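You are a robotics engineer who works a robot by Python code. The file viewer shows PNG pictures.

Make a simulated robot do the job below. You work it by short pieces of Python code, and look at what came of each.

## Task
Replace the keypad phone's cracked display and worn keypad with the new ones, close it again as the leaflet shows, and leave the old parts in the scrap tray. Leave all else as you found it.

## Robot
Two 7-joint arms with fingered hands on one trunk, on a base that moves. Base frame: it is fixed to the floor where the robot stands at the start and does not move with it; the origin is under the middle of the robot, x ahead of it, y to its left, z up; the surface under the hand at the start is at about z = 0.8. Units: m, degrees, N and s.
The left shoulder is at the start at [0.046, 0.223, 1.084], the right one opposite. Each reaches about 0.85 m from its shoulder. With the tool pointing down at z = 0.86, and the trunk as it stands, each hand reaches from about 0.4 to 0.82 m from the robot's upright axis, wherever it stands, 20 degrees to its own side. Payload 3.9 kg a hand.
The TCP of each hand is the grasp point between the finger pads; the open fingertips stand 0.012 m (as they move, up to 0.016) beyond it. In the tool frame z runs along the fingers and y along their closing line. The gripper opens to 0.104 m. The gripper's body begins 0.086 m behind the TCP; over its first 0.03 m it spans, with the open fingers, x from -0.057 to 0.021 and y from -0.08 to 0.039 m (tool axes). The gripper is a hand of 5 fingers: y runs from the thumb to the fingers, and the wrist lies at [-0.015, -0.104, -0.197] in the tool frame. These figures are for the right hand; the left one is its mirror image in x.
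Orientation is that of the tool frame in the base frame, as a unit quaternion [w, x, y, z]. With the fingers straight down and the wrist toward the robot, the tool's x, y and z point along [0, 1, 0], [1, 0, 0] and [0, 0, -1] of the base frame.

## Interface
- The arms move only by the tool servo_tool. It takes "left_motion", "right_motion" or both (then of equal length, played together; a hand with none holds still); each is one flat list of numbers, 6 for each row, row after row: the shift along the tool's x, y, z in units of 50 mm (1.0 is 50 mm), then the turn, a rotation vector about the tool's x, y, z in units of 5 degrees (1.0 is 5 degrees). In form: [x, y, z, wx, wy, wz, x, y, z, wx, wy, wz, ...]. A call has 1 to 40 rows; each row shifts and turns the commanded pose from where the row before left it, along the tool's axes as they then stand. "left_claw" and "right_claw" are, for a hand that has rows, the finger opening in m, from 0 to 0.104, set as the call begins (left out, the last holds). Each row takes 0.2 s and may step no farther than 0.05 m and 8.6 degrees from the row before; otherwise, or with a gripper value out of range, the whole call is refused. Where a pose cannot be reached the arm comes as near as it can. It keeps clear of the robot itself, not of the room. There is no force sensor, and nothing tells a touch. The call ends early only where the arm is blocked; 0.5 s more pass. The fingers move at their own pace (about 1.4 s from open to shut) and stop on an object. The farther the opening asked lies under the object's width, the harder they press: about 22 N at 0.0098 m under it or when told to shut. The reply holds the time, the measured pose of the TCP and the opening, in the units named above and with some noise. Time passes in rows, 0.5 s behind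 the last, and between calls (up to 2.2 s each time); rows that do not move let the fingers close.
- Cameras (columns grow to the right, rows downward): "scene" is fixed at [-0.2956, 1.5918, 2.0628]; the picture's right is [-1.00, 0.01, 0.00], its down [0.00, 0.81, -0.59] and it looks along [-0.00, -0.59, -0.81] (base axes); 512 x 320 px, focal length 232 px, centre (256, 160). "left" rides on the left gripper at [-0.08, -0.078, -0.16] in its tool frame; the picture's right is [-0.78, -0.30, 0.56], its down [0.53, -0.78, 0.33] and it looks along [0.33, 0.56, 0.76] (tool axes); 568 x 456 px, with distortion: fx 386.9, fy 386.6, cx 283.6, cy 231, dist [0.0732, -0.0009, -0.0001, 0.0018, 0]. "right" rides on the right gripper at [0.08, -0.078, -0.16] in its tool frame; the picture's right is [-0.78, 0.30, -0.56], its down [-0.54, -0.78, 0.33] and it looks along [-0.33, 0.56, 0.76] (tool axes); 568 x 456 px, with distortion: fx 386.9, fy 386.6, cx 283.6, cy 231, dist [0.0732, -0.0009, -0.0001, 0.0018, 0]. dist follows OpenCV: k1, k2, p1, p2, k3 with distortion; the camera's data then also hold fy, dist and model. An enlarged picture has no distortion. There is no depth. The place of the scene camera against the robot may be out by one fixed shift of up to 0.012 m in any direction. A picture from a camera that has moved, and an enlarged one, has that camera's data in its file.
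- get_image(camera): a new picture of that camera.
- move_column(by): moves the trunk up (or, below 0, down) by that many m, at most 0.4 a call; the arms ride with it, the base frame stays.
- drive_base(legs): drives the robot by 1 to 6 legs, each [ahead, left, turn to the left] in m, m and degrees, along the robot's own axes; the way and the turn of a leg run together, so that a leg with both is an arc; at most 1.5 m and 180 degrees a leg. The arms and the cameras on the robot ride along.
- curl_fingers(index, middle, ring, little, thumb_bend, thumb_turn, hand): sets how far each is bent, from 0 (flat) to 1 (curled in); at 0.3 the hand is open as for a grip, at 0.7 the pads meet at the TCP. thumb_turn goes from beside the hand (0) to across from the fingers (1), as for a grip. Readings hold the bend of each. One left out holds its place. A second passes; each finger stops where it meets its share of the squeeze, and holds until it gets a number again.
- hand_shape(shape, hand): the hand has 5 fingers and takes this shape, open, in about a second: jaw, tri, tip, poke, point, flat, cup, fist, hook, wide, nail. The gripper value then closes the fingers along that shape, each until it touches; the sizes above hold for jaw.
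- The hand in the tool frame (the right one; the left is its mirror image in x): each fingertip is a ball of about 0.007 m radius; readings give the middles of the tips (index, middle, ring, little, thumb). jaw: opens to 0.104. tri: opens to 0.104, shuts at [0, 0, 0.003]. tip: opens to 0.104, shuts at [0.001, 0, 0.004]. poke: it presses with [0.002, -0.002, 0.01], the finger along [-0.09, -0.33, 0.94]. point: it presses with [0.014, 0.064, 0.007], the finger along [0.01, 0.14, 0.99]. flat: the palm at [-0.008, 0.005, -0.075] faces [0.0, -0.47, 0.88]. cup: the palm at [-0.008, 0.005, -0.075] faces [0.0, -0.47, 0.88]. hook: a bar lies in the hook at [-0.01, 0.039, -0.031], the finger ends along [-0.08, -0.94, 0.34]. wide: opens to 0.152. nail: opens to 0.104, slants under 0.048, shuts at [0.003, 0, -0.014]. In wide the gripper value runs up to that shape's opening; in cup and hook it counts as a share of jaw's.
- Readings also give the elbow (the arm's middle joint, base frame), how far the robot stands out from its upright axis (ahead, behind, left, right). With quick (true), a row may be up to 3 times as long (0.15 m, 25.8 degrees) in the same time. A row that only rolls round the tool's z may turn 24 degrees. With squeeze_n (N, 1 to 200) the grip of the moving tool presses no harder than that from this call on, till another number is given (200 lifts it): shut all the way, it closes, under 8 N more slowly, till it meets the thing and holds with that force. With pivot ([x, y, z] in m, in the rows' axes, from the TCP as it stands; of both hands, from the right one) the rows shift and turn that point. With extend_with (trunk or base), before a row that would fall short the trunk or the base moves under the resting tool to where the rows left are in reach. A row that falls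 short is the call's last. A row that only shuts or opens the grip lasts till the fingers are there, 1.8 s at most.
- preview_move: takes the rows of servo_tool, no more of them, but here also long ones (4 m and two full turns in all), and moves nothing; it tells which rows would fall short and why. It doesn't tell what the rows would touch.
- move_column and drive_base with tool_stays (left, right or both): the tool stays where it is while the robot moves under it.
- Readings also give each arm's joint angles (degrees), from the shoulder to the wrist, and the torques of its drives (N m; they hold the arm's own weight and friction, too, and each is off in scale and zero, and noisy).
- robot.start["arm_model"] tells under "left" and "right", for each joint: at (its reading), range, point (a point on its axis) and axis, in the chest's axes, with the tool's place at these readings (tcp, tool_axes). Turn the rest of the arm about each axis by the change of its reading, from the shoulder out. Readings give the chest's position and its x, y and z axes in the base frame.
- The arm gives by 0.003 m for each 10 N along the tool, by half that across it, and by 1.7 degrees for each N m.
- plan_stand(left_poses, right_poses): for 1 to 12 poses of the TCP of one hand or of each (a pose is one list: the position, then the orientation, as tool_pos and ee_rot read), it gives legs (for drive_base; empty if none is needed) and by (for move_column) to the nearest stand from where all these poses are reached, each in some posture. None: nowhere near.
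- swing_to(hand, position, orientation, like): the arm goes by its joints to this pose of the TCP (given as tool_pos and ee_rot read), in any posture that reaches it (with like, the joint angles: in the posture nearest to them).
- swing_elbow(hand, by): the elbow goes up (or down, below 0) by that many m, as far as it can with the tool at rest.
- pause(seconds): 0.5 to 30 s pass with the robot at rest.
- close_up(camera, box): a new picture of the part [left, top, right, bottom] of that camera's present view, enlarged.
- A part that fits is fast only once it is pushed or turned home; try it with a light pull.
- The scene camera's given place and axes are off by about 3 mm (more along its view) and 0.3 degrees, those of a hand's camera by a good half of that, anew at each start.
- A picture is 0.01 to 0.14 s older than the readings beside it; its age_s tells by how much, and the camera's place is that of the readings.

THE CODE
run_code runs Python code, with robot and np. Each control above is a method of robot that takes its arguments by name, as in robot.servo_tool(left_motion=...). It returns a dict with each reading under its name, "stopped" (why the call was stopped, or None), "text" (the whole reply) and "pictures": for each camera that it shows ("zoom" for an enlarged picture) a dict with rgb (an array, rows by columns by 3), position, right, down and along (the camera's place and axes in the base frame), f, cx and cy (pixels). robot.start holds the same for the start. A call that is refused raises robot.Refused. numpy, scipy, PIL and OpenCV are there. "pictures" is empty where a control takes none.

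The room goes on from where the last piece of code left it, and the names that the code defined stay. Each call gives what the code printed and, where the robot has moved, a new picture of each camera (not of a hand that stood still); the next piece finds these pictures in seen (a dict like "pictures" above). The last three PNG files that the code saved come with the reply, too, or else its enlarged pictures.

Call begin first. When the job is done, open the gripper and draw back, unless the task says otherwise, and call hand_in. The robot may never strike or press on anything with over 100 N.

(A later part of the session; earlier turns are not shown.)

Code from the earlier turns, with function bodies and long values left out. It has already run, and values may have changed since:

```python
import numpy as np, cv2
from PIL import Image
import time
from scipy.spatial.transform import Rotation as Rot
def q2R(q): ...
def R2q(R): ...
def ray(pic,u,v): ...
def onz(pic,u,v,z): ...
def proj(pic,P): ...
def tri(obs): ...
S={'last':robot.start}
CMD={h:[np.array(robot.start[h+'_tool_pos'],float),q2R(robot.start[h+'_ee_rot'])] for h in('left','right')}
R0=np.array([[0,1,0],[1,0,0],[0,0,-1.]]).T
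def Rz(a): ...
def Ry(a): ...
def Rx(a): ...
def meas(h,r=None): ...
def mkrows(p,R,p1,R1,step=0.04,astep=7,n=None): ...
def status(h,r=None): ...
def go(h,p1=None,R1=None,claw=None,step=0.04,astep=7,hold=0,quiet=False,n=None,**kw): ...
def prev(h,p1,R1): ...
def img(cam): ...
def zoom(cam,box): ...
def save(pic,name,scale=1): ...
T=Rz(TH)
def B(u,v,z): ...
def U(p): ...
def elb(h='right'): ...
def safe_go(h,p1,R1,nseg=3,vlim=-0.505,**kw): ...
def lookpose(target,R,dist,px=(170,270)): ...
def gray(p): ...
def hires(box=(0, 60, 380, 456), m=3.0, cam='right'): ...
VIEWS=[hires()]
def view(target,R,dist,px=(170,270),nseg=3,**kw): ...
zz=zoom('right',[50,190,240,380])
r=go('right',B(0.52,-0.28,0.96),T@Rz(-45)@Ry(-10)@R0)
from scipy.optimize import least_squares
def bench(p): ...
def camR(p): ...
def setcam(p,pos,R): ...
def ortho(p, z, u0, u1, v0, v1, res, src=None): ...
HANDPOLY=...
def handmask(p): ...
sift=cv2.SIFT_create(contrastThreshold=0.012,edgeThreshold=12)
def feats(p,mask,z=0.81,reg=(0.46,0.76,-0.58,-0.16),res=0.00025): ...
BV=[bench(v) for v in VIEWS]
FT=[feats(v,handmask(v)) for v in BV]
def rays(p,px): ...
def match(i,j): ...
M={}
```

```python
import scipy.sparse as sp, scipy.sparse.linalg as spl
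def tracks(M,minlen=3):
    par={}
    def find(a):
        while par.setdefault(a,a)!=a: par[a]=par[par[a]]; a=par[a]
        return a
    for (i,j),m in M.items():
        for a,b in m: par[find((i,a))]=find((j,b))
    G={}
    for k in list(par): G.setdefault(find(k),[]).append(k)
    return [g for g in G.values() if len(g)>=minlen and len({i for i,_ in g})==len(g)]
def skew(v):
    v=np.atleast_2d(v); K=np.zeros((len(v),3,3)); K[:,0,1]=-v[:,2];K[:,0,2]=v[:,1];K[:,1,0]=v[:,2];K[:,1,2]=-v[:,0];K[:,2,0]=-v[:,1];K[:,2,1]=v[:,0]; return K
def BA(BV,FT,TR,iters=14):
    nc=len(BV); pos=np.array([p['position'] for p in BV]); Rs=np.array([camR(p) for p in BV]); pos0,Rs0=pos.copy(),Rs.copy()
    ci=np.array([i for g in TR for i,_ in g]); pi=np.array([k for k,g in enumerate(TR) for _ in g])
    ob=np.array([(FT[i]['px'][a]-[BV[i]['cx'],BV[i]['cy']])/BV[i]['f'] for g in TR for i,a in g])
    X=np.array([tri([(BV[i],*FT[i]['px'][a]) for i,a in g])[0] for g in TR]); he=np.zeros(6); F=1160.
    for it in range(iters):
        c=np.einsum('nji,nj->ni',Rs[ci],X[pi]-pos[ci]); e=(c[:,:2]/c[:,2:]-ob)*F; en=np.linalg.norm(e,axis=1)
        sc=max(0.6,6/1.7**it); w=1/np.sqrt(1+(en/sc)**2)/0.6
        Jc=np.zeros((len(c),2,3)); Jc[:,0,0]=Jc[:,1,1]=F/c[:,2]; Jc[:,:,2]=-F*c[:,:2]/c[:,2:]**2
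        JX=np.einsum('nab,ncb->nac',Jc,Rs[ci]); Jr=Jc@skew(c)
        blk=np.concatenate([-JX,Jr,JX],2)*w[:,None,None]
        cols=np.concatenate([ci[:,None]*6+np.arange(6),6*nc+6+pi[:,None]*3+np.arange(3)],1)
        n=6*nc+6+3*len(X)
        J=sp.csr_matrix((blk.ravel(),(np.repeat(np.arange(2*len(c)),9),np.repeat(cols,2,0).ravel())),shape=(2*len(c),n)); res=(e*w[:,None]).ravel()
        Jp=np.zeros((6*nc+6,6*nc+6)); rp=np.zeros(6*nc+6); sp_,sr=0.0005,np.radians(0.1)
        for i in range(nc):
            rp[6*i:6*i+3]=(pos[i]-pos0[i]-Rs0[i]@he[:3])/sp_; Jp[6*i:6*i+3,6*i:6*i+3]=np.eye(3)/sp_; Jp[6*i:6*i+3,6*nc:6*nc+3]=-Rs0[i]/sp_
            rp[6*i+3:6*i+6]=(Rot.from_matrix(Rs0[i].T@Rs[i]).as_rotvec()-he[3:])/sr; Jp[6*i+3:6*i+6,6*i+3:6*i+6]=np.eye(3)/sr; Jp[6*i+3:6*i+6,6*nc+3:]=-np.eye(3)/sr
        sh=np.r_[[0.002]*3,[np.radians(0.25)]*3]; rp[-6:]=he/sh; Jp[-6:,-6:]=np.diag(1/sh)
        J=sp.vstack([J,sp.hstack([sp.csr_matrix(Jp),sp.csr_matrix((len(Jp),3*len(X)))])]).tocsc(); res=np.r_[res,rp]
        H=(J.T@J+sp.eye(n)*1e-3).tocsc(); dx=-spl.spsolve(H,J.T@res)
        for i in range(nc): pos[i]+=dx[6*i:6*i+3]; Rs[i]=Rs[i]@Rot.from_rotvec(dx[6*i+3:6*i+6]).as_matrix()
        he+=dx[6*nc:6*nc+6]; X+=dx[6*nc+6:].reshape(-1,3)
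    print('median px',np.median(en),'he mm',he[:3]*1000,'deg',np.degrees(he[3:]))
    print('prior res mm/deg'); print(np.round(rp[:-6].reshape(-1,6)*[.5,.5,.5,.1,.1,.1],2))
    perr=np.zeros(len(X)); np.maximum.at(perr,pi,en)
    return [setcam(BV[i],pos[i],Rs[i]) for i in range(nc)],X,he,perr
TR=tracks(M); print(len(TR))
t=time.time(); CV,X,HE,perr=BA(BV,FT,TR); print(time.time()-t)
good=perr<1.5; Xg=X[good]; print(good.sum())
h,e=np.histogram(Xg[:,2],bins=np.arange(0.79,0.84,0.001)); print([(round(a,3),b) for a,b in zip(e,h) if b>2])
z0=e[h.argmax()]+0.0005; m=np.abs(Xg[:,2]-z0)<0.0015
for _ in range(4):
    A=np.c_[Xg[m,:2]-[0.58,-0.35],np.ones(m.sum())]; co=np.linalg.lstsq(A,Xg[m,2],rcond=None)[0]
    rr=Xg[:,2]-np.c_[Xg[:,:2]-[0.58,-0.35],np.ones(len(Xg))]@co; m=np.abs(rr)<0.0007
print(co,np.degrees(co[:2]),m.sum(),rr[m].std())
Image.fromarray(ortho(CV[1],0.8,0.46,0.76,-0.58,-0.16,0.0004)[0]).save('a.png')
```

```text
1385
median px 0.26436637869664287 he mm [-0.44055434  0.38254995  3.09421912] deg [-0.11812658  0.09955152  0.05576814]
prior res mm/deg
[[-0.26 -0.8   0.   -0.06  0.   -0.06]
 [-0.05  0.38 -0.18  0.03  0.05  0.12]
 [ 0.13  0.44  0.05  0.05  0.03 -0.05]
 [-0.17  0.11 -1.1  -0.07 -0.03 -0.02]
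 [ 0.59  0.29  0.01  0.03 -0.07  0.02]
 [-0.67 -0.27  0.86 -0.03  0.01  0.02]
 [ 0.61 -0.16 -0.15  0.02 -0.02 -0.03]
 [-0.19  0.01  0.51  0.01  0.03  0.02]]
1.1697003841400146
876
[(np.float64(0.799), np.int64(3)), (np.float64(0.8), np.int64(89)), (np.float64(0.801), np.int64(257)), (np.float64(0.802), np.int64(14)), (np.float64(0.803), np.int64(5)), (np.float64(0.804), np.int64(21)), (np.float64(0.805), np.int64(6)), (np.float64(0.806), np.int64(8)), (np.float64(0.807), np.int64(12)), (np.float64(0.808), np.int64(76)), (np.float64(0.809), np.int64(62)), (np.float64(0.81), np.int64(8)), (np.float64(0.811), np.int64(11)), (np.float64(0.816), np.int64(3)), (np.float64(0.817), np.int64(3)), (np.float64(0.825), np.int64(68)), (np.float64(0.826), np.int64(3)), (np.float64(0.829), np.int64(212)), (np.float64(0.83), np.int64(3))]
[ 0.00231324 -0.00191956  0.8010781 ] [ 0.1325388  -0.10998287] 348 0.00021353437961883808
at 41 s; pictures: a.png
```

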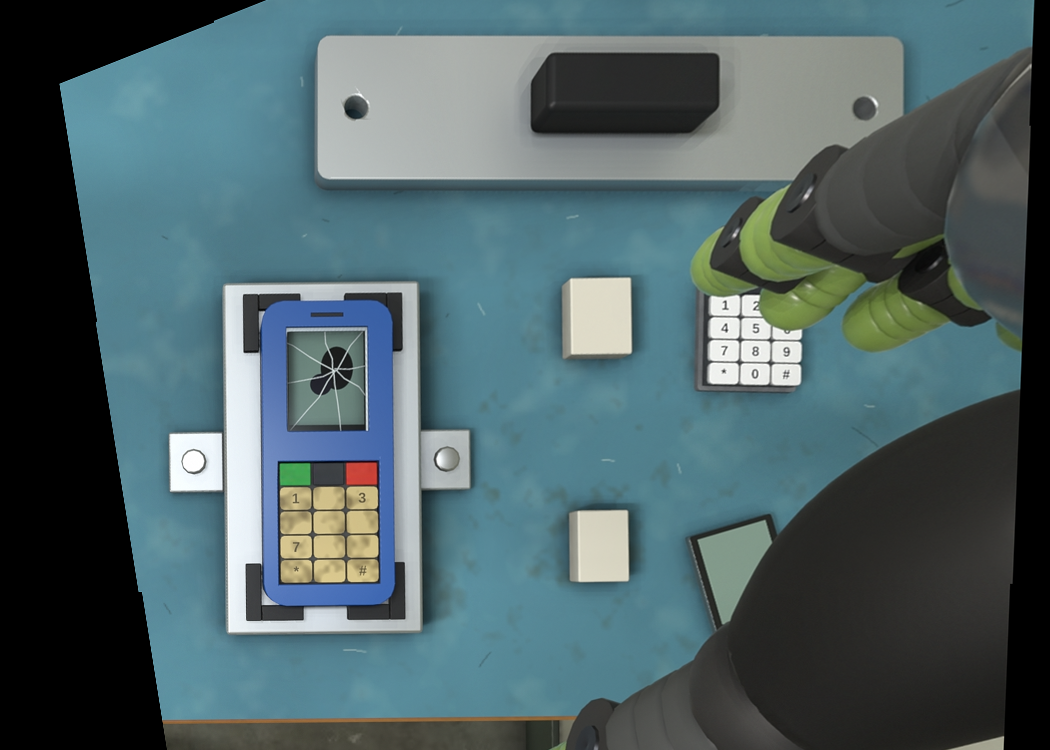

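```python
nrm=np.array([-co[0],-co[1],1]); nrm/=np.linalg.norm(nrm)
ax=np.cross(nrm,[0,0,1]); RL=Rot.from_rotvec(ax).as_matrix(); piv=np.array([0.58,-0.35,co[2]])
ZT=0.8007
def lev(P): return (P-piv)@RL.T+np.array([0.58,-0.35,ZT])
CV=[setcam(p,lev(p['position']),RL@camR(p)) for p in CV]; X=lev(X); Xg=X[good]
def gridded(p,z,u0,u1,v0,v1,res,tick=0.005,src=None):
    o,_=ortho(p,z,u0,u1,v0,v1,res); o=np.ascontiguousarray(o)
    for u in np.arange(np.ceil(u0/tick),u1/tick)*tick:
        y=int(round((u1-u)/res)); cv2.line(o,(0,y),(10,y),(255,255,0),1); cv2.putText(o,'%.0f'%(u*1000),(12,y+4),0,0.38,(255,255,0),1)
        for v in np.arange(np.ceil(v0/tick),v1/tick)*tick:
            cv2.circle(o,(int(round((v1-v)/res)),y),1,(255,0,255),-1)
    for k,v in enumerate(np.arange(np.ceil(v0/tick),v1/tick)*tick):
        x=int(round((v1-v)/res)); cv2.line(o,(x,0),(x,10),(255,255,0),1); cv2.putText(o,'%.0f'%(v*1000),(x-16,22+12*(k%2)),0,0.38,(255,255,0),1)
    return o
for n,(a,b,c,d) in dict(oldkeys=(0.53,0.575,-0.305,-0.275),olddisp=(0.59,0.62,-0.303,-0.28),newkeys=(0.605,0.645,-0.475,-0.445),newdisp=(0.505,0.55,-0.478,-0.44),blk1=(0.615,0.645,-0.41,-0.385),blk2=(0.53,0.555,-0.41,-0.385)).items():
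    m=(Xg[:,0]>a)&(Xg[:,0]<b)&(Xg[:,1]>c)&(Xg[:,1]<d); print(n,m.sum(),np.round((np.percentile(Xg[m,2],[10,50,90])-ZT)*1000,2) if m.sum() else '')
reg=(0.50,0.655,-0.335,-0.245)
save(np.hstack([gridded(CV[i],ZT+0.028,*reg,0.00015) for i in(1,4)]),'a')
save(np.hstack([gridded(CV[i],ZT+0.028,*reg,0.00015) for i in(2,5)]),'b')
print([c['position'].round(3) for c in CV])
```

```text
oldkeys 147 [28.71 28.84 28.96]
olddisp 56 [24.14 24.4  24.68]
newkeys 96 [7.26 7.63 8.  ]
newdisp 9 [3.06 3.23 3.71]
blk1 1 [8.46 8.46 8.46]
blk2 0 
[array([ 0.533, -0.321,  1.147]), array([ 0.537, -0.246,  1.138]), array([ 0.454, -0.27 ,  1.122]), array([ 0.558, -0.187,  1.12 ]), array([ 0.628, -0.195,  1.119]), array([ 0.442, -0.112,  1.039]), array([ 0.443, -0.116,  1.042]), array([ 0.503, -0.154,  1.104])]
at 41 s; pictures: a.png, b.png
```

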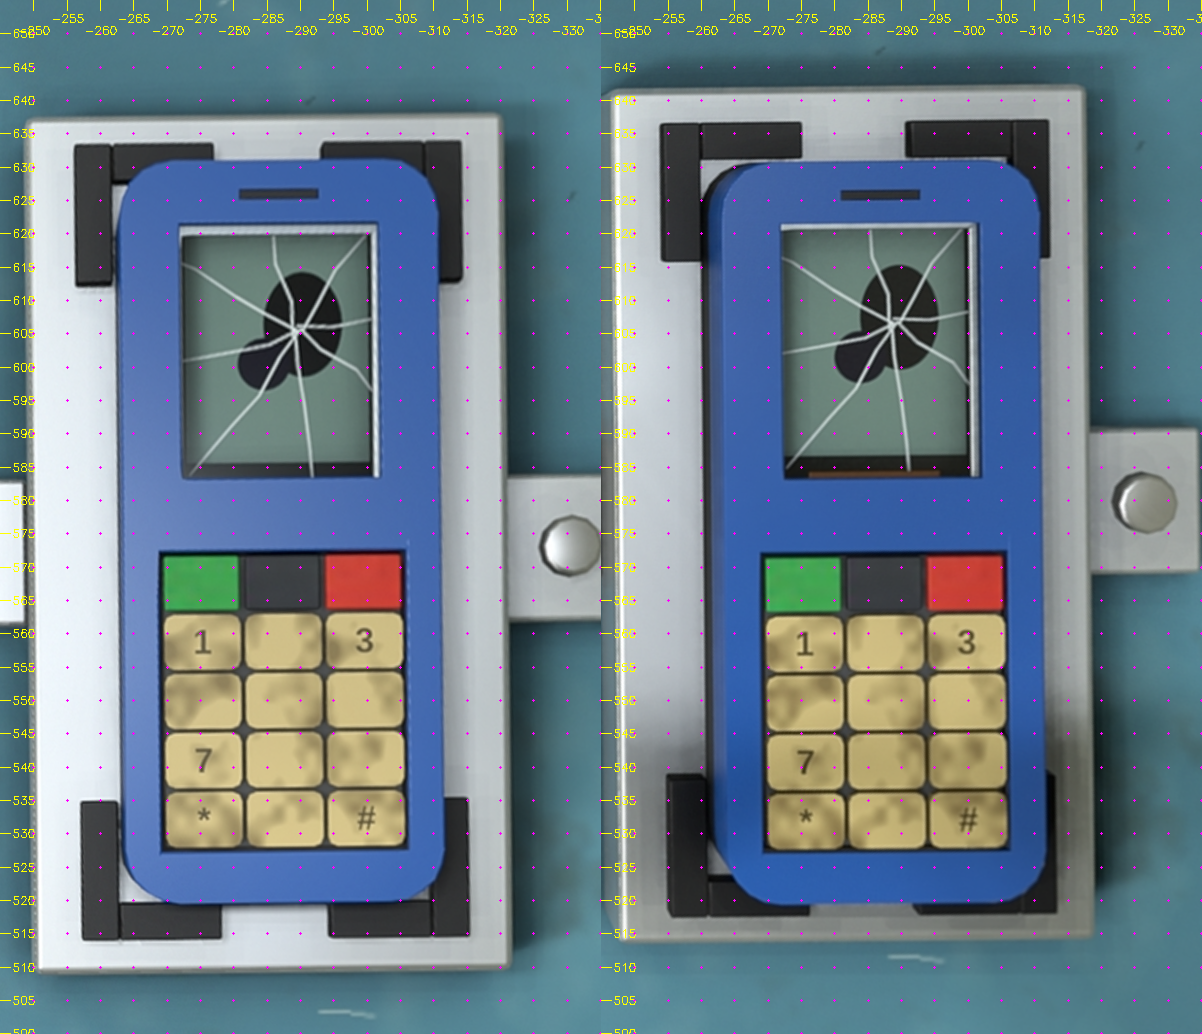

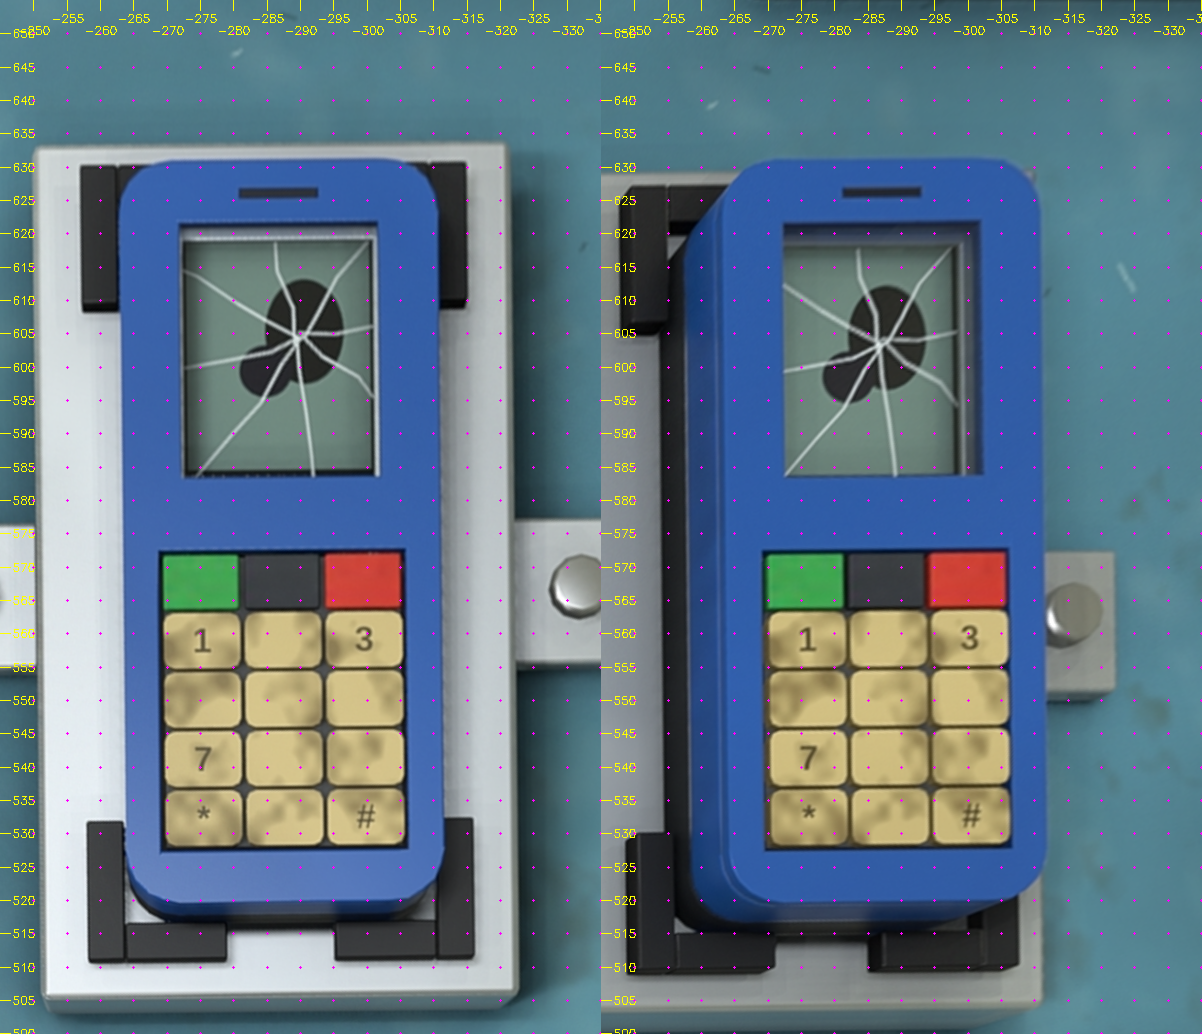

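```python
def claw(c,h='right',rows=1,**kw):
    r=robot.servo_tool(**{h+'_motion':[0.]*6*rows,h+'_claw':float(c)},**kw); S['last']=r; return r
def tips(h='right'): return np.array(S['last'][h+'_fingertips'])
go('right',B(0.55,-0.28,0.96),T@Rz(-90)@R0)
ims=[]
for sh in('tri','tip','nail'):
    S['last']=robot.hand_shape(shape=sh,hand='right')
    for c in (0.07,0.056,0.047,0.04,0.03):
        r=claw(c,rows=3); print(sh,c,r['right_finger_gap'],r['right_bend'],(tips()*1000).round(1).tolist())
        if c==0.04: ims.append(img('right')['rgb'])
save(np.hstack(ims),'a')
save(zoom('right',[190,200,400,400]),'b',2)
```

```text
right pos [ 0.4329 -0.4395  0.9622] err mm [0.9 1.3 2.2] rot err [-0.02 -0.11 -0.51] gap 0.1038 stopped None
tri 0.07 0.0705 [0.43, 0.44, 0.95, 0.96, 0.43, 0.99] [[9.0, 42.0, 3.9], [-9.2, 40.7, 3.9], [-25.0, -7.4, -55.4], [-36.9, -7.5, -61.8], [-0.4, -43.4, 3.1]]
tri 0.056 0.0549 [0.48, 0.49, 0.95, 0.96, 0.49, 1.0] [[9.0, 35.6, 4.0], [-8.9, 35.5, 3.4], [-25.0, -7.4, -55.4], [-35.9, -8.0, -61.6], [0.6, -34.7, 3.0]]
tri 0.047 0.0466 [0.52, 0.52, 0.95, 0.96, 0.52, 1.0] [[9.1, 31.8, 3.9], [-8.7, 30.3, 4.0], [-25.0, -7.4, -55.4], [-37.1, -8.3, -62.2], [-0.2, -31.9, 3.4]]
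tri 0.04 0.0408 [0.55, 0.55, 0.95, 0.96, 0.54, 1.0] [[8.4, 27.1, 3.4], [-8.9, 27.3, 3.9], [-25.0, -7.4, -55.4], [-36.2, -8.2, -62.0], [0.0, -27.6, 3.3]]
tri 0.03 0.0299 [0.59, 0.59, 0.95, 0.96, 0.59, 1.0] [[9.3, 21.7, 3.2], [-8.4, 22.3, 3.8], [-25.3, -7.3, -56.0], [-36.2, -8.2, -62.0], [-0.4, -23.8, 3.3]]
tip 0.07 0.0676 [0.43, 0.93, 0.95, 0.96, 0.44, 1.0] [[0.4, 41.4, 4.3], [-8.9, -3.8, -47.2], [-25.3, -7.3, -56.0], [-36.2, -8.2, -62.0], [0.6, -43.6, 2.6]]
tip 0.056 0.0548 [0.48, 0.93, 0.95, 0.96, 0.5, 1.0] [[0.3, 35.0, 4.9], [-8.9, -3.8, -47.2], [-25.5, -7.3, -55.0], [-36.6, -8.5, -61.7], [-0.4, -35.5, 3.1]]
tip 0.047 0.0471 [0.52, 0.93, 0.95, 0.96, 0.52, 1.0] [[0.2, 30.2, 3.7], [-8.9, -3.8, -47.2], [-25.5, -7.3, -55.0], [-36.6, -8.5, -61.7], [-0.2, -30.7, 2.9]]
tip 0.04 0.0406 [0.54, 0.93, 0.95, 0.96, 0.55, 1.0] [[0.3, 26.3, 3.6], [-9.2, -3.4, -47.9], [-25.5, -7.3, -55.0], [-36.6, -8.5, -61.7], [0.4, -28.3, 2.8]]
tip 0.03 0.0276 [0.58, 0.93, 0.95, 0.96, 0.59, 1.0] [[0.3, 21.1, 4.0], [-9.0, -5.3, -46.8], [-25.5, -7.3, -55.0], [-36.3, -8.8, -61.6], [0.0, -22.4, 3.6]]
nail 0.07 0.0704 [0.43, 0.93, 0.95, 0.96, 0.44, 1.0] [[0.2, 41.6, 3.1], [-9.0, -5.3, -46.8], [-25.5, -7.3, -55.0], [-36.3, -8.8, -61.6], [-1.0, -42.8, 1.5]]
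nail 0.056 0.0561 [0.54, 0.93, 0.95, 0.96, 0.38, 1.0] [[-0.3, 35.4, -7.8], [-9.0, -5.3, -46.8], [-25.5, -7.3, -55.0], [-36.9, -8.3, -60.9], [0.2, -35.5, -8.9]]
nail 0.047 0.047 [0.61, 0.93, 0.95, 0.96, 0.39, 1.0] [[0.6, 29.2, -14.3], [-9.0, -5.3, -46.8], [-25.5, -7.3, -55.0], [-36.3, -8.5, -62.3], [1.3, -30.5, -14.3]]
nail 0.04 0.0395 [0.65, 0.93, 0.95, 0.96, 0.43, 1.0] [[1.0, 27.0, -14.2], [-9.0, -5.3, -46.8], [-25.6, -6.9, -55.4], [-37.5, -7.4, -61.9], [0.9, -27.5, -15.3]]
nail 0.03 0.03 [0.7, 0.93, 0.95, 0.96, 0.5, 1.0] [[2.3, 22.1, -14.0], [-9.0, -5.3, -46.8], [-25.2, -7.3, -54.7], [-35.9, -10.1, -62.1], [1.9, -23.1, -15.6]]
at 66 s; pictures: scene, right, a.png, b.png
```

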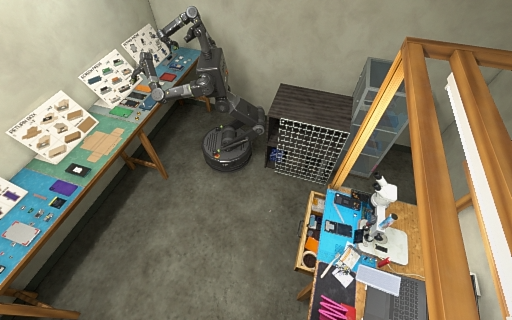

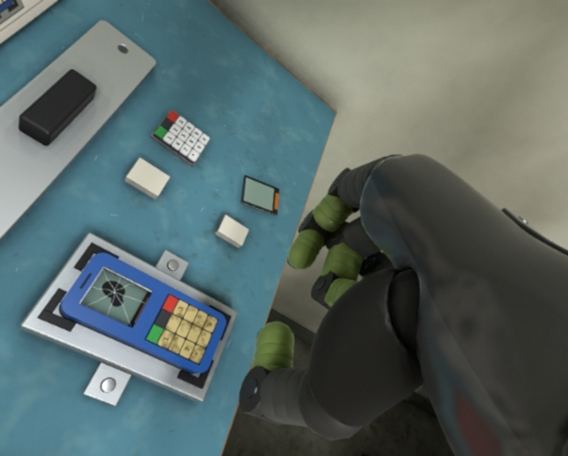

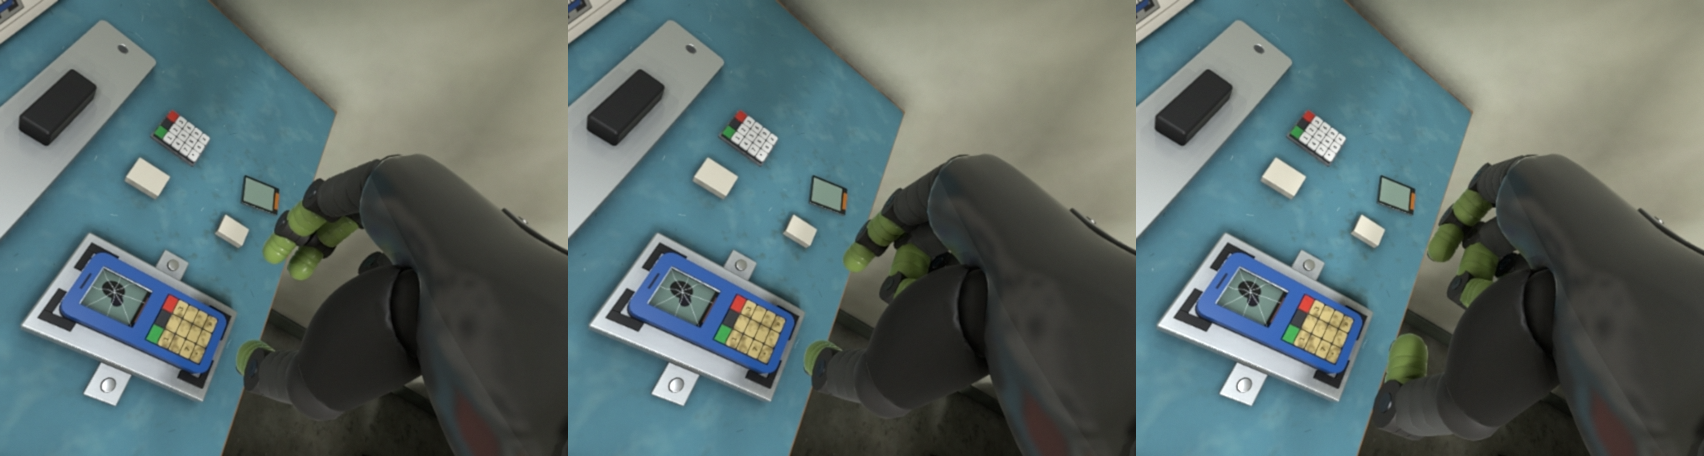

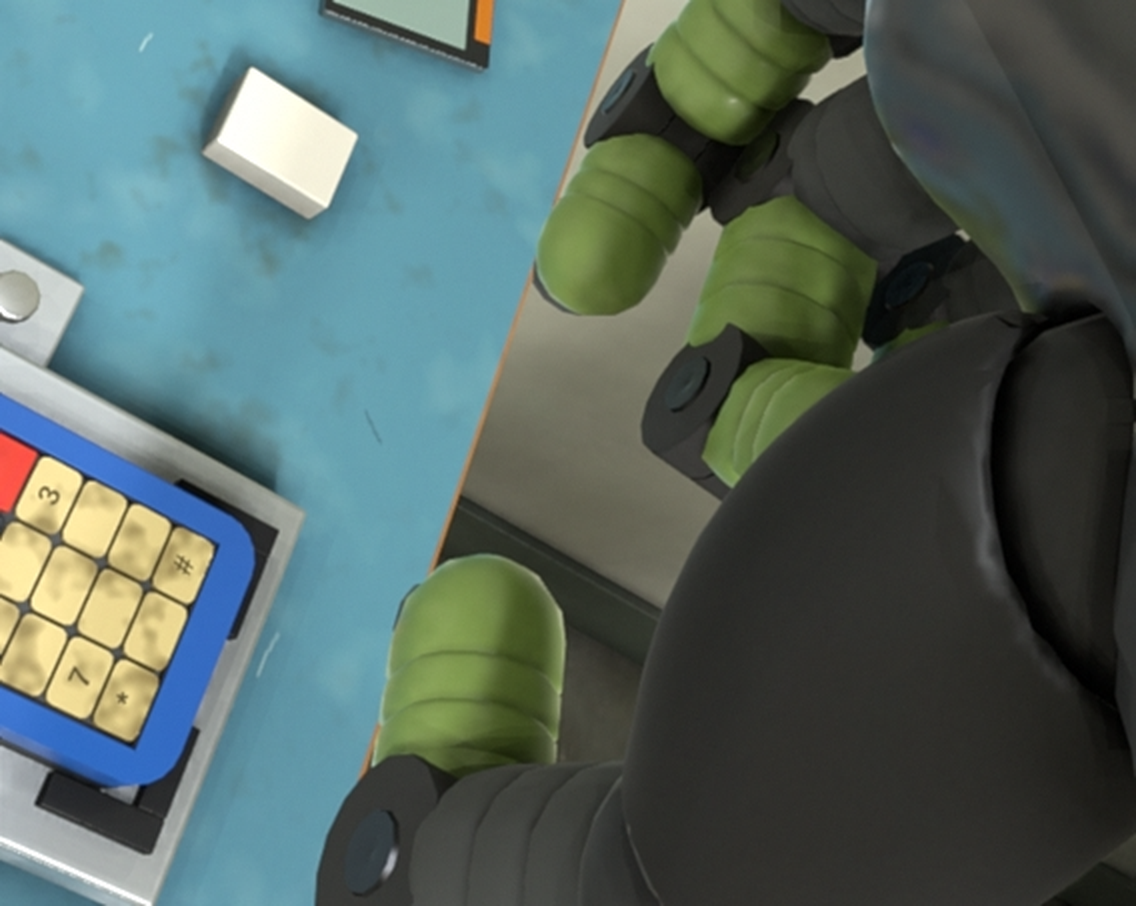

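```python
def isstatic(P):
    u,v,z=P; h=z-ZT
    if 0.512<u<0.638 and -0.318<v<-0.256 and h>0.018: return False
    if 0.595<u<0.66 and -0.49<v<-0.425 and h>0.001: return False
    if 0.49<u<0.565 and -0.49<v<-0.425 and h>0.001: return False
    return h>-0.001
MAPX=[];MAPD=[];MAPI=[]
for k,g in enumerate(TR):
    if perr[k]<1.5 and isstatic(X[k]):
        for i,a in g: MAPD.append(FT[i]['d'][a]); MAPI.append(len(MAPX))
        MAPX.append(X[k])
MAPX=np.array(MAPX);MAPD=np.array(MAPD);MAPI=np.array(MAPI); print(len(MAPX))
def prior(p):
    b=bench(p); R=camR(b); return setcam(b,b['position']+R@HE[:3],R@Rot.from_rotvec(HE[3:]).as_matrix())
def pnp(p,P,px,wprior=(0.0015,0.25),sig=0.6):
    pos0,Rc0=p['position'],camR(p); k=1160/p['f']
    def fun(x,sc=None):
        q=setcam(p,pos0+x[:3]*1e-3,Rc0@Rot.from_rotvec(np.radians(x[3:])).as_matrix()); return q,(proj(q,P)-px)*k
    x=np.zeros(6)
    for sc in(10,5,2.5,1.2,0.8,0.8):
        e=np.linalg.norm(fun(x)[1],axis=1); w=1/(1+(e/sc)**2)/sig
        x=least_squares(lambda x:np.r_[(fun(x)[1]*w[:,None]).ravel(),x[:3]*1e-3/wprior[0],x[3:]/wprior[1]],x,method='lm').x
    q,e=fun(x); return q,np.linalg.norm(e,axis=1),x
def loc(p,verbose=True):
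    q=prior(p); m=cv2.erode(p['mask'].astype(np.uint8)*255,np.ones((11,11),np.uint8))
    f=feats(q,m,reg=(0.46,0.78,-0.58,-0.10))
    pp=proj(q,MAPX); gate=0.006/0.25*q['f']
    D=2-2*f['d']@MAPD.T
    far=np.linalg.norm(f['px'][:,None]-pp[None],axis=2)>gate
    D[far[:,MAPI]]=9
    k=D.argmin(1); dm=D.min(1); ok=dm<0.2
    best={}
    for a in np.where(ok)[0]:
        j=MAPI[k[a]]
        if j not in best or dm[a]<dm[best[j]]: best[j]=a
    js=np.array(list(best)); aa=np.array([best[j] for j in js])
    q,e,x=pnp(q,MAPX[js],f['px'][aa])
    q['n']=int((e<1.5).sum()); q['ft']=f
    if verbose: print('loc: %d/%d inliers, med %.2f px, corr'%(q['n'],len(e),np.median(e[e<1.5])),x.round(2))
    return q
# hand-eye from all views
def handeye(vs):
    Rs=[];ps=[]
    for v in vs:
        tp,tR=v['tool']; tp=U(tp); tR=T.T@tR
        Rs.append(tR.T@camR(v)); ps.append(tR.T@(v['position']-tp))
    ps=np.array(ps); print('hand-eye',(ps.mean(0)*1000).round(2),'sd',(ps.std(0)*1000).round(2))
    return ps.mean(0),Rot.from_matrix(np.array(Rs)).mean().as_matrix()
HP,HR=handeye(CV)
def toolof(q):
    R=camR(q)@HR.T; return q['position']-R@HP,R
def ypr(R):
    # yaw of tool y axis and lean of tool z in the bench frame
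    return np.round([np.degrees(np.arctan2(R[1,1],R[0,1])),np.degrees(np.arcsin(R[0,2])),np.degrees(np.arcsin(R[1,2]))],2)
LOCS=list(CV)
def look(box=(0,60,400,456),m=2.2,name=None,keep=True):
    p=hires(box,m); q=loc(p); tp,tR=toolof(q)
    print('tool by vision',(tp*1000).round(2),ypr(tR),'| read',(U(p['tool'][0])*1000).round(1),ypr(T.T@p['tool'][1]),'| cmd',(U(p['cmd'][0])*1000).round(1),ypr(T.T@p['cmd'][1]))
    if keep and q['n']>30: LOCS.append({k:v for k,v in q.items() if k not in('rgb','mask','ft')})
    if name: save(q,name)
    return q
S['last']=robot.hand_shape(shape='tri',hand='right'); claw(0.068,rows=3)
t=time.time(); q=look(name='a'); print(time.time()-t)
```

```text
424
hand-eye [  78.89  -75.55 -157.08] sd [0.34 0.62 0.53]
loc: 195/219 inliers, med 0.52 px, corr [ 0.34 -1.85  0.61 -0.07 -0.08 -0.15]
tool by vision [ 550.24 -280.4   961.64] [-9.021e+01  9.000e-02 -1.200e-01] | read [ 550.  -278.5  962.3] [-9.04e+01  2.40e-01 -8.00e-02] | cmd [ 550. -280.  960.] [-90.   0.   0.]
13.46996784210205
at 68 s; pictures: scene, right, a.png
```

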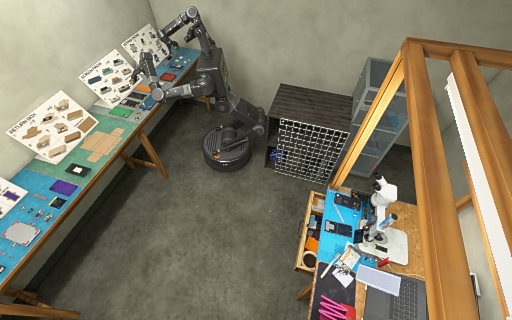

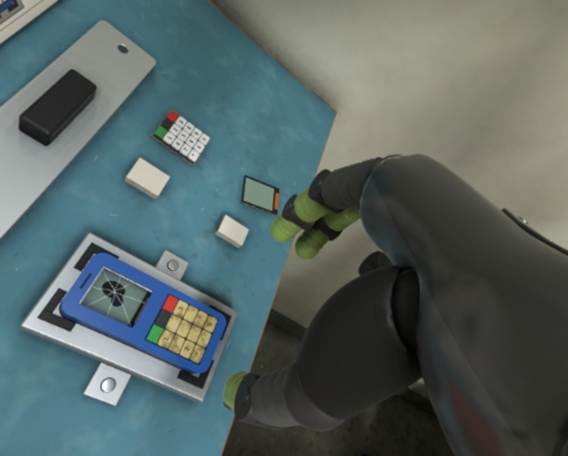

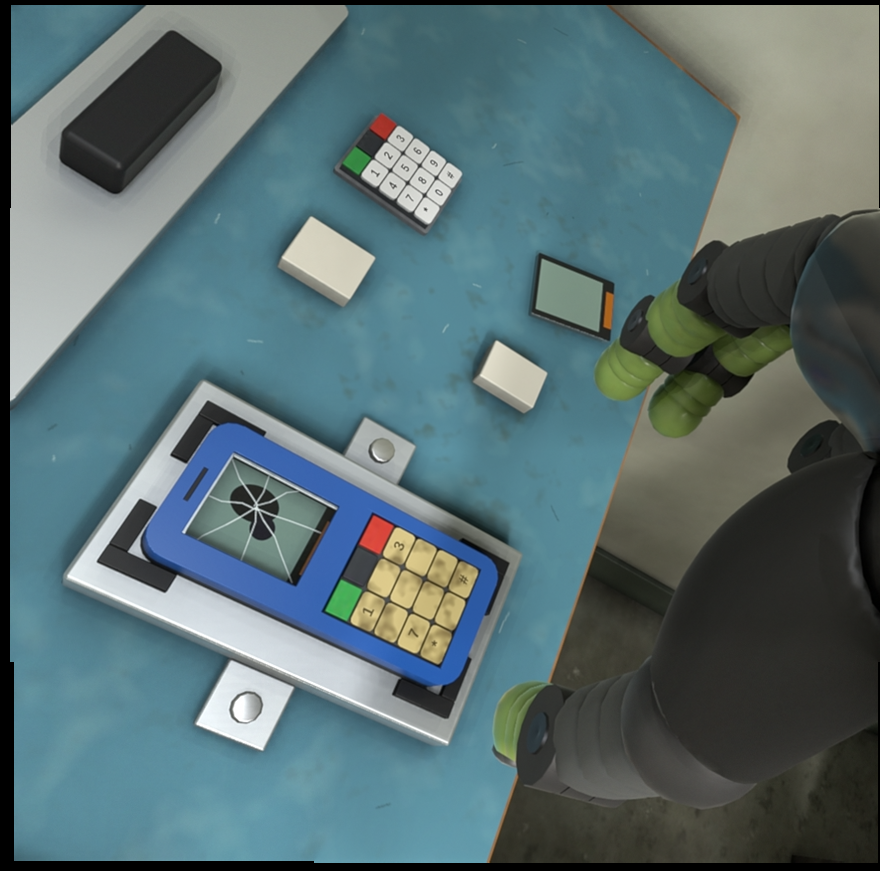

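```python
def drawtips(q,tp=None,rad=0.007,idx=(0,1,4)):
    im=q['rgb'].copy(); P,R=toolof(q); tp=q['tips'] if tp is None else tp
    for i in idx:
        c=P+R@tp[i]; d=c-q['position']; d/=np.linalg.norm(d); a=np.cross(d,[0,0,1.]); a/=np.linalg.norm(a); b=np.cross(d,a)
        th=np.linspace(0,2*np.pi,40); pts=proj(q,c+rad*(np.outer(np.cos(th),a)+np.outer(np.sin(th),b)))
        cv2.polylines(im,[(pts*16).astype(np.int32)],True,(255,0,0),1,cv2.LINE_AA,4)
    return im
save(drawtips(q)[280:850,430:800],'c',2)
S['last']=robot.hand_shape(shape='jaw',hand='right'); claw(0.104,rows=3)
save(view(B(0.63,-0.19,0.81),T@Rz(-60)@R0,0.38,nseg=3),'a')
save(view(B(0.63,-0.19,0.81),T@Rz(0)@R0,0.38,nseg=3),'b')
```

```text
tool at [ 0.578 -0.147  0.998]
  elbow [ 0.336 -0.345  1.277]
  elbow [ 0.346 -0.331  1.272]
right pos [ 0.501  -0.3242  0.9995] err mm [ 0.3 -0.5  1.4] rot err [0.11 0.01 0.08] gap 0.0976 stopped None
  elbow [ 0.359 -0.319  1.274]
8 [-35.2, 142.3, 44.3, 101.0, 93.3, -94.8, 125.0]
tool at [ 0.567 -0.214  0.998]
  elbow [ 0.334 -0.37   1.259]
  elbow [ 0.305 -0.425  1.224]
right pos [ 0.4684 -0.3851  0.9985] err mm [-0.6 -1.8  0.4] rot err [ 0.23 -0.12  0.21] gap 0.0976 stopped None
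  elbow [ 0.275 -0.467  1.176]
9 [-20.1, 107.7, 40.0, 117.0, 77.5, -72.5, 60.3]
at 83 s; pictures: scene, right, c.png, a.png, b.png
```

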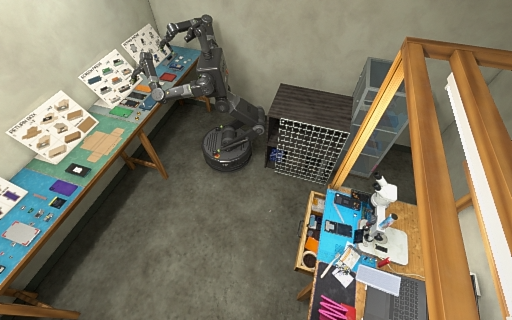

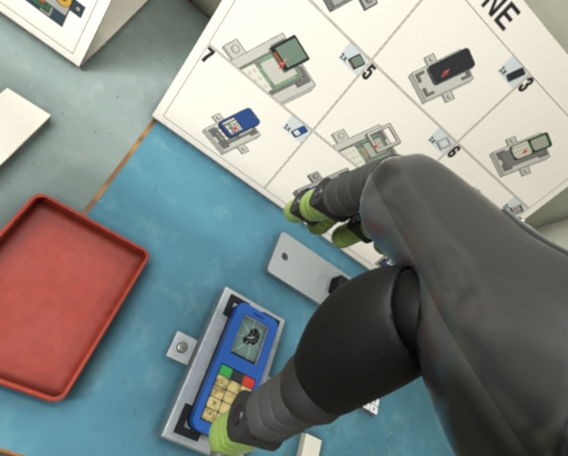

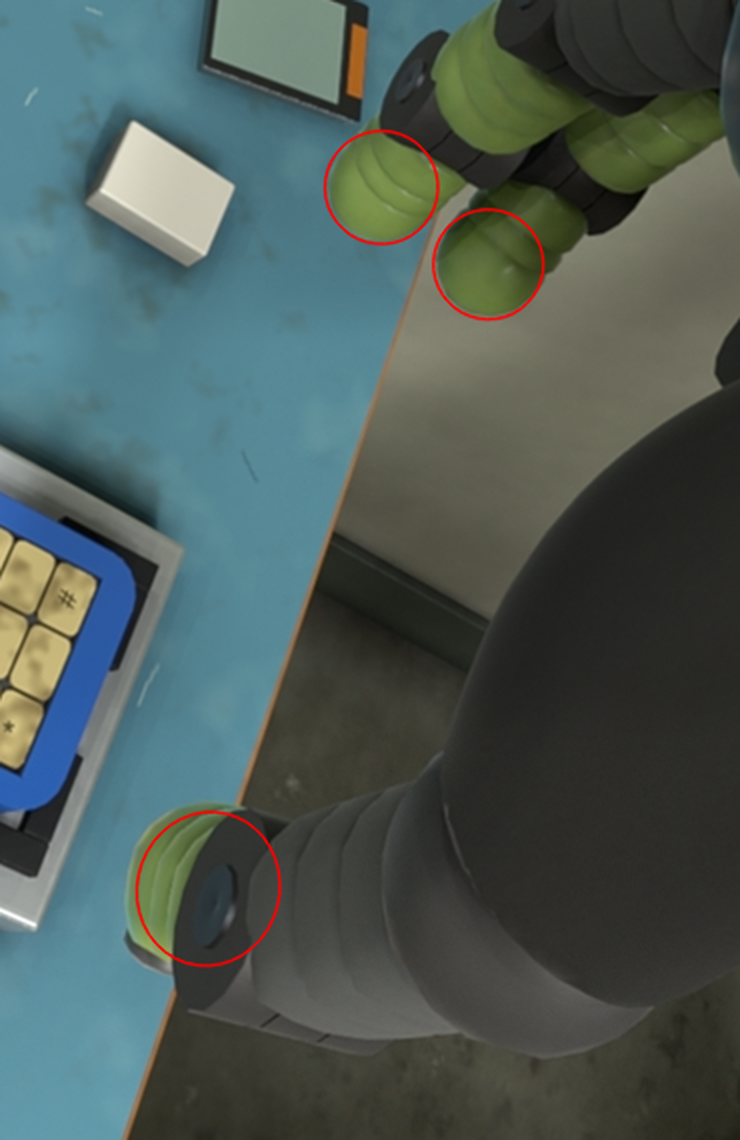

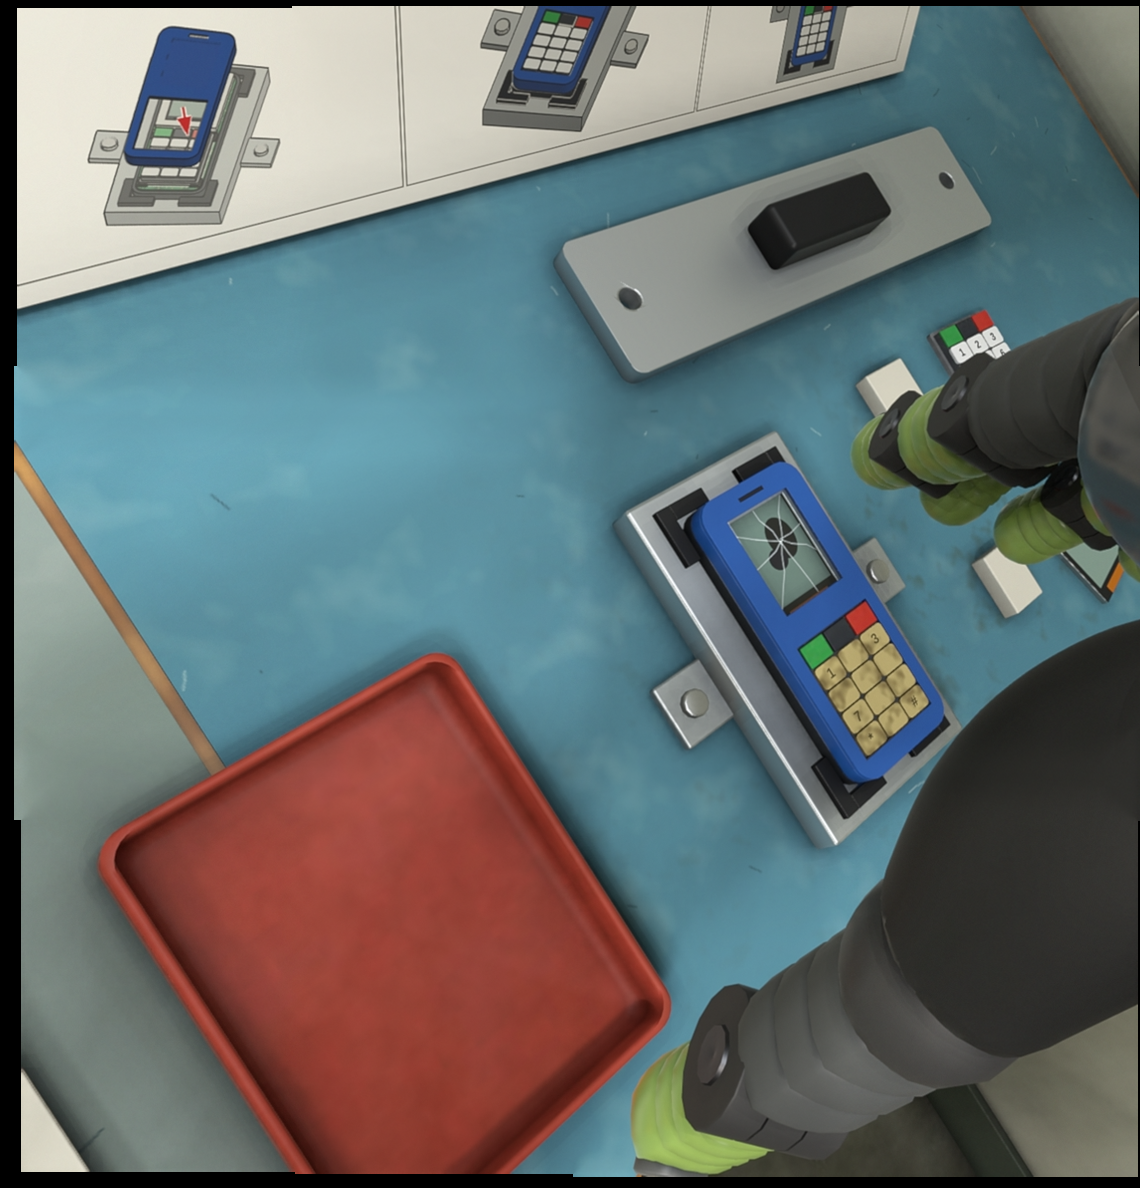

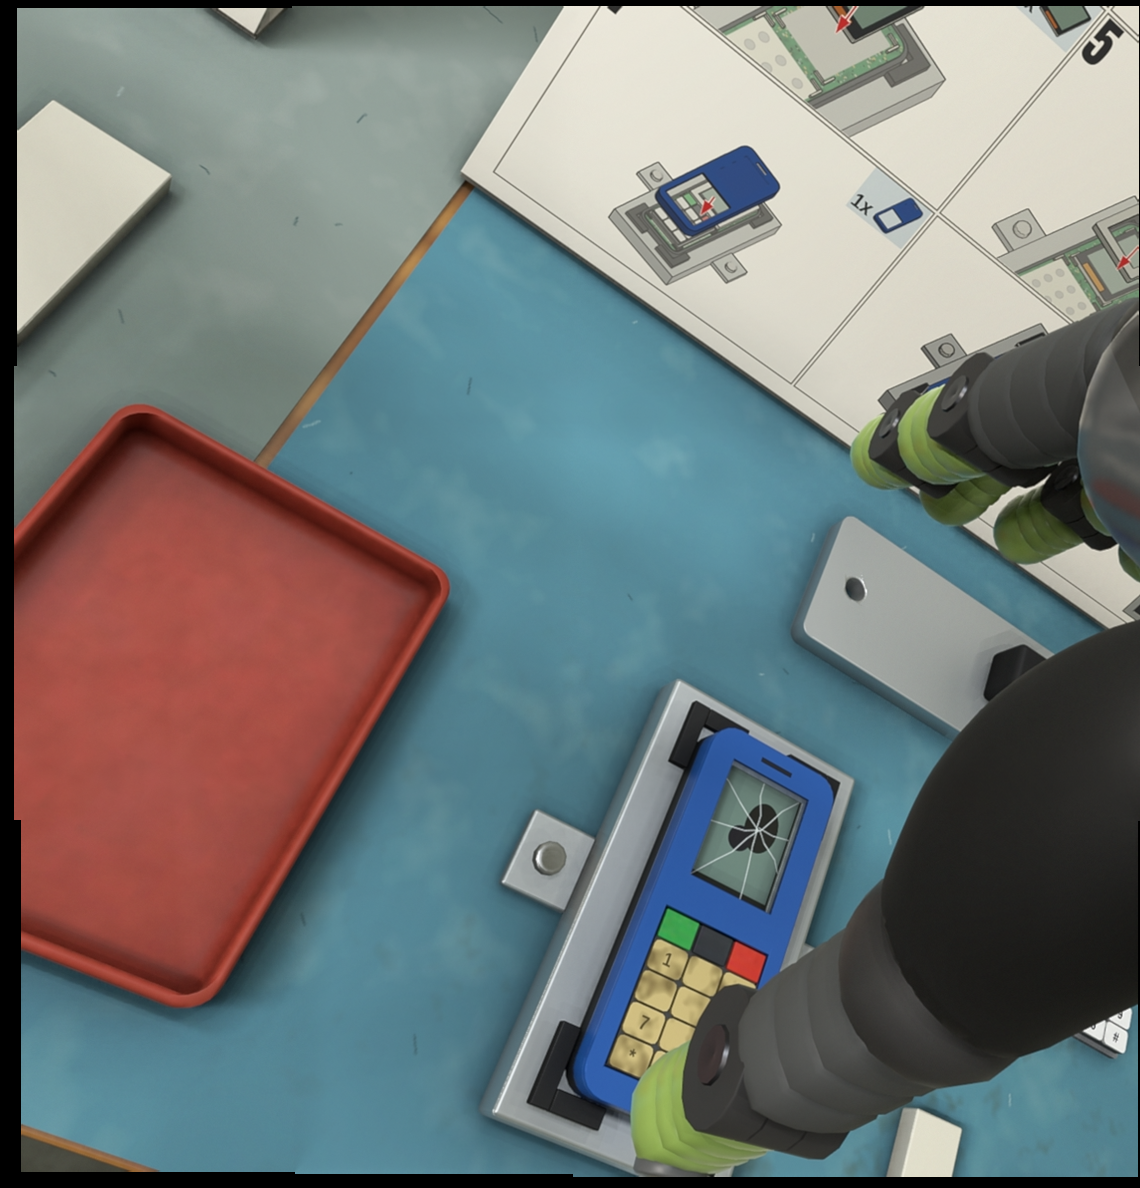

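```python
BV=[bench(v) for v in VIEWS]
FT=[feats(v,handmask(v),reg=(0.46,0.82,-0.58,-0.02)) for v in BV]
M={}
for i in range(len(BV)):
    for j in range(i+1,len(BV)): M[i,j]=match(i,j)
TR=tracks(M,3)+[g for g in tracks(M,2) if len(g)==2 and {g[0][0],g[1][0]}=={8,9}]
CV,X,HE,perr=BA(BV,FT,TR); good=perr<1.5; Xg=X[good]
m=np.abs(Xg[:,2]-0.801)<0.0015
for _ in range(4):
    A=np.c_[Xg[m,:2]-[0.58,-0.35],np.ones(m.sum())]; co=np.linalg.lstsq(A,Xg[m,2],rcond=None)[0]
    rr=Xg[:,2]-np.c_[Xg[:,:2]-[0.58,-0.35],np.ones(len(Xg))]@co; m=np.abs(rr)<0.0007
print(co,np.degrees(co[:2]),m.sum(),rr[m].std())
nrm=np.array([-co[0],-co[1],1]); nrm/=np.linalg.norm(nrm)
RL=Rot.from_rotvec(np.cross(nrm,[0,0,1])).as_matrix(); piv=np.array([0.58,-0.35,co[2]]); ZT=round(co[2],4)
CV=[setcam(p,lev(p['position']),RL@camR(p)) for p in CV]; X=lev(X); Xg=X[good]
MAPX=[];MAPD=[];MAPI=[]
for k,g in enumerate(TR):
    if perr[k]<1.5 and isstatic(X[k]):
        for i,a in g: MAPD.append(FT[i]['d'][a]); MAPI.append(len(MAPX))
        MAPX.append(X[k])
MAPX=np.array(MAPX);MAPD=np.array(MAPD);MAPI=np.array(MAPI); print(len(MAPX),ZT)
HP,HR=handeye(CV); LOCS=[{k:v for k,v in q.items() if k not in('rgb','mask','ft')} for q in CV]
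reg=(0.46,0.83,-0.60,-0.02)
out=None
for i in(9,8,0,3,1):
    o,_=ortho(CV[i],ZT,*reg,0.0005); mk,_=ortho(CV[i],ZT,*reg,0.0005,src=handmask(CV[i]))
    if out is None: out=np.zeros_like(o)
    out[mk>250]=o[mk>250]
for u in np.arange(0.48,0.83,0.02): cv2.putText(out,'%.0f'%(u*1000),(2,int((reg[1]-u)/0.0005)+4),0,0.4,(255,255,0),1)
for v in np.arange(-0.58,-0.02,0.02): cv2.putText(out,'%.0f'%(-v*1000),(int((reg[3]-v)/0.0005)-12,12),0,0.4,(255,255,0),1)
for P in MAPX: cv2.circle(out,(int((reg[3]-P[1])/0.0005),int((reg[1]-P[0])/0.0005)),1,(255,0,255),-1)
save(out,'a')
```

```text
median px 0.2697380853472623 he mm [-0.02341353  0.11715281  1.26050951] deg [-0.11371568  0.07574322 -0.03721025]
prior res mm/deg
[[-0.27 -1.04 -0.08 -0.05  0.02 -0.04]
 [-0.11  0.51 -0.33  0.04  0.06  0.14]
 [ 0.38  0.51 -0.02  0.03  0.01 -0.03]
 [-0.25  0.27 -1.16 -0.07 -0.03 -0.02]
 [ 0.56  0.6  -0.07  0.03 -0.04  0.02]
 [-0.82 -0.26  0.87 -0.03 -0.01  0.04]
 [ 0.48 -0.16 -0.16  0.03 -0.04 -0.02]
 [-0.19  0.17  0.51  0.01  0.03  0.03]
 [ 0.54 -0.61  0.46  0.08 -0.03 -0.03]
 [-0.32  0.   -0.03 -0.09  0.04 -0.1 ]]
[ 0.00099798 -0.00152883  0.80086228] [ 0.05717979 -0.08759571] 406 0.00023682565553180857
675 0.8009
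hand-eye [  79.11  -76.68 -159.07] sd [0.42 0.58 0.46]
at 83 s; pictures: a.png
```

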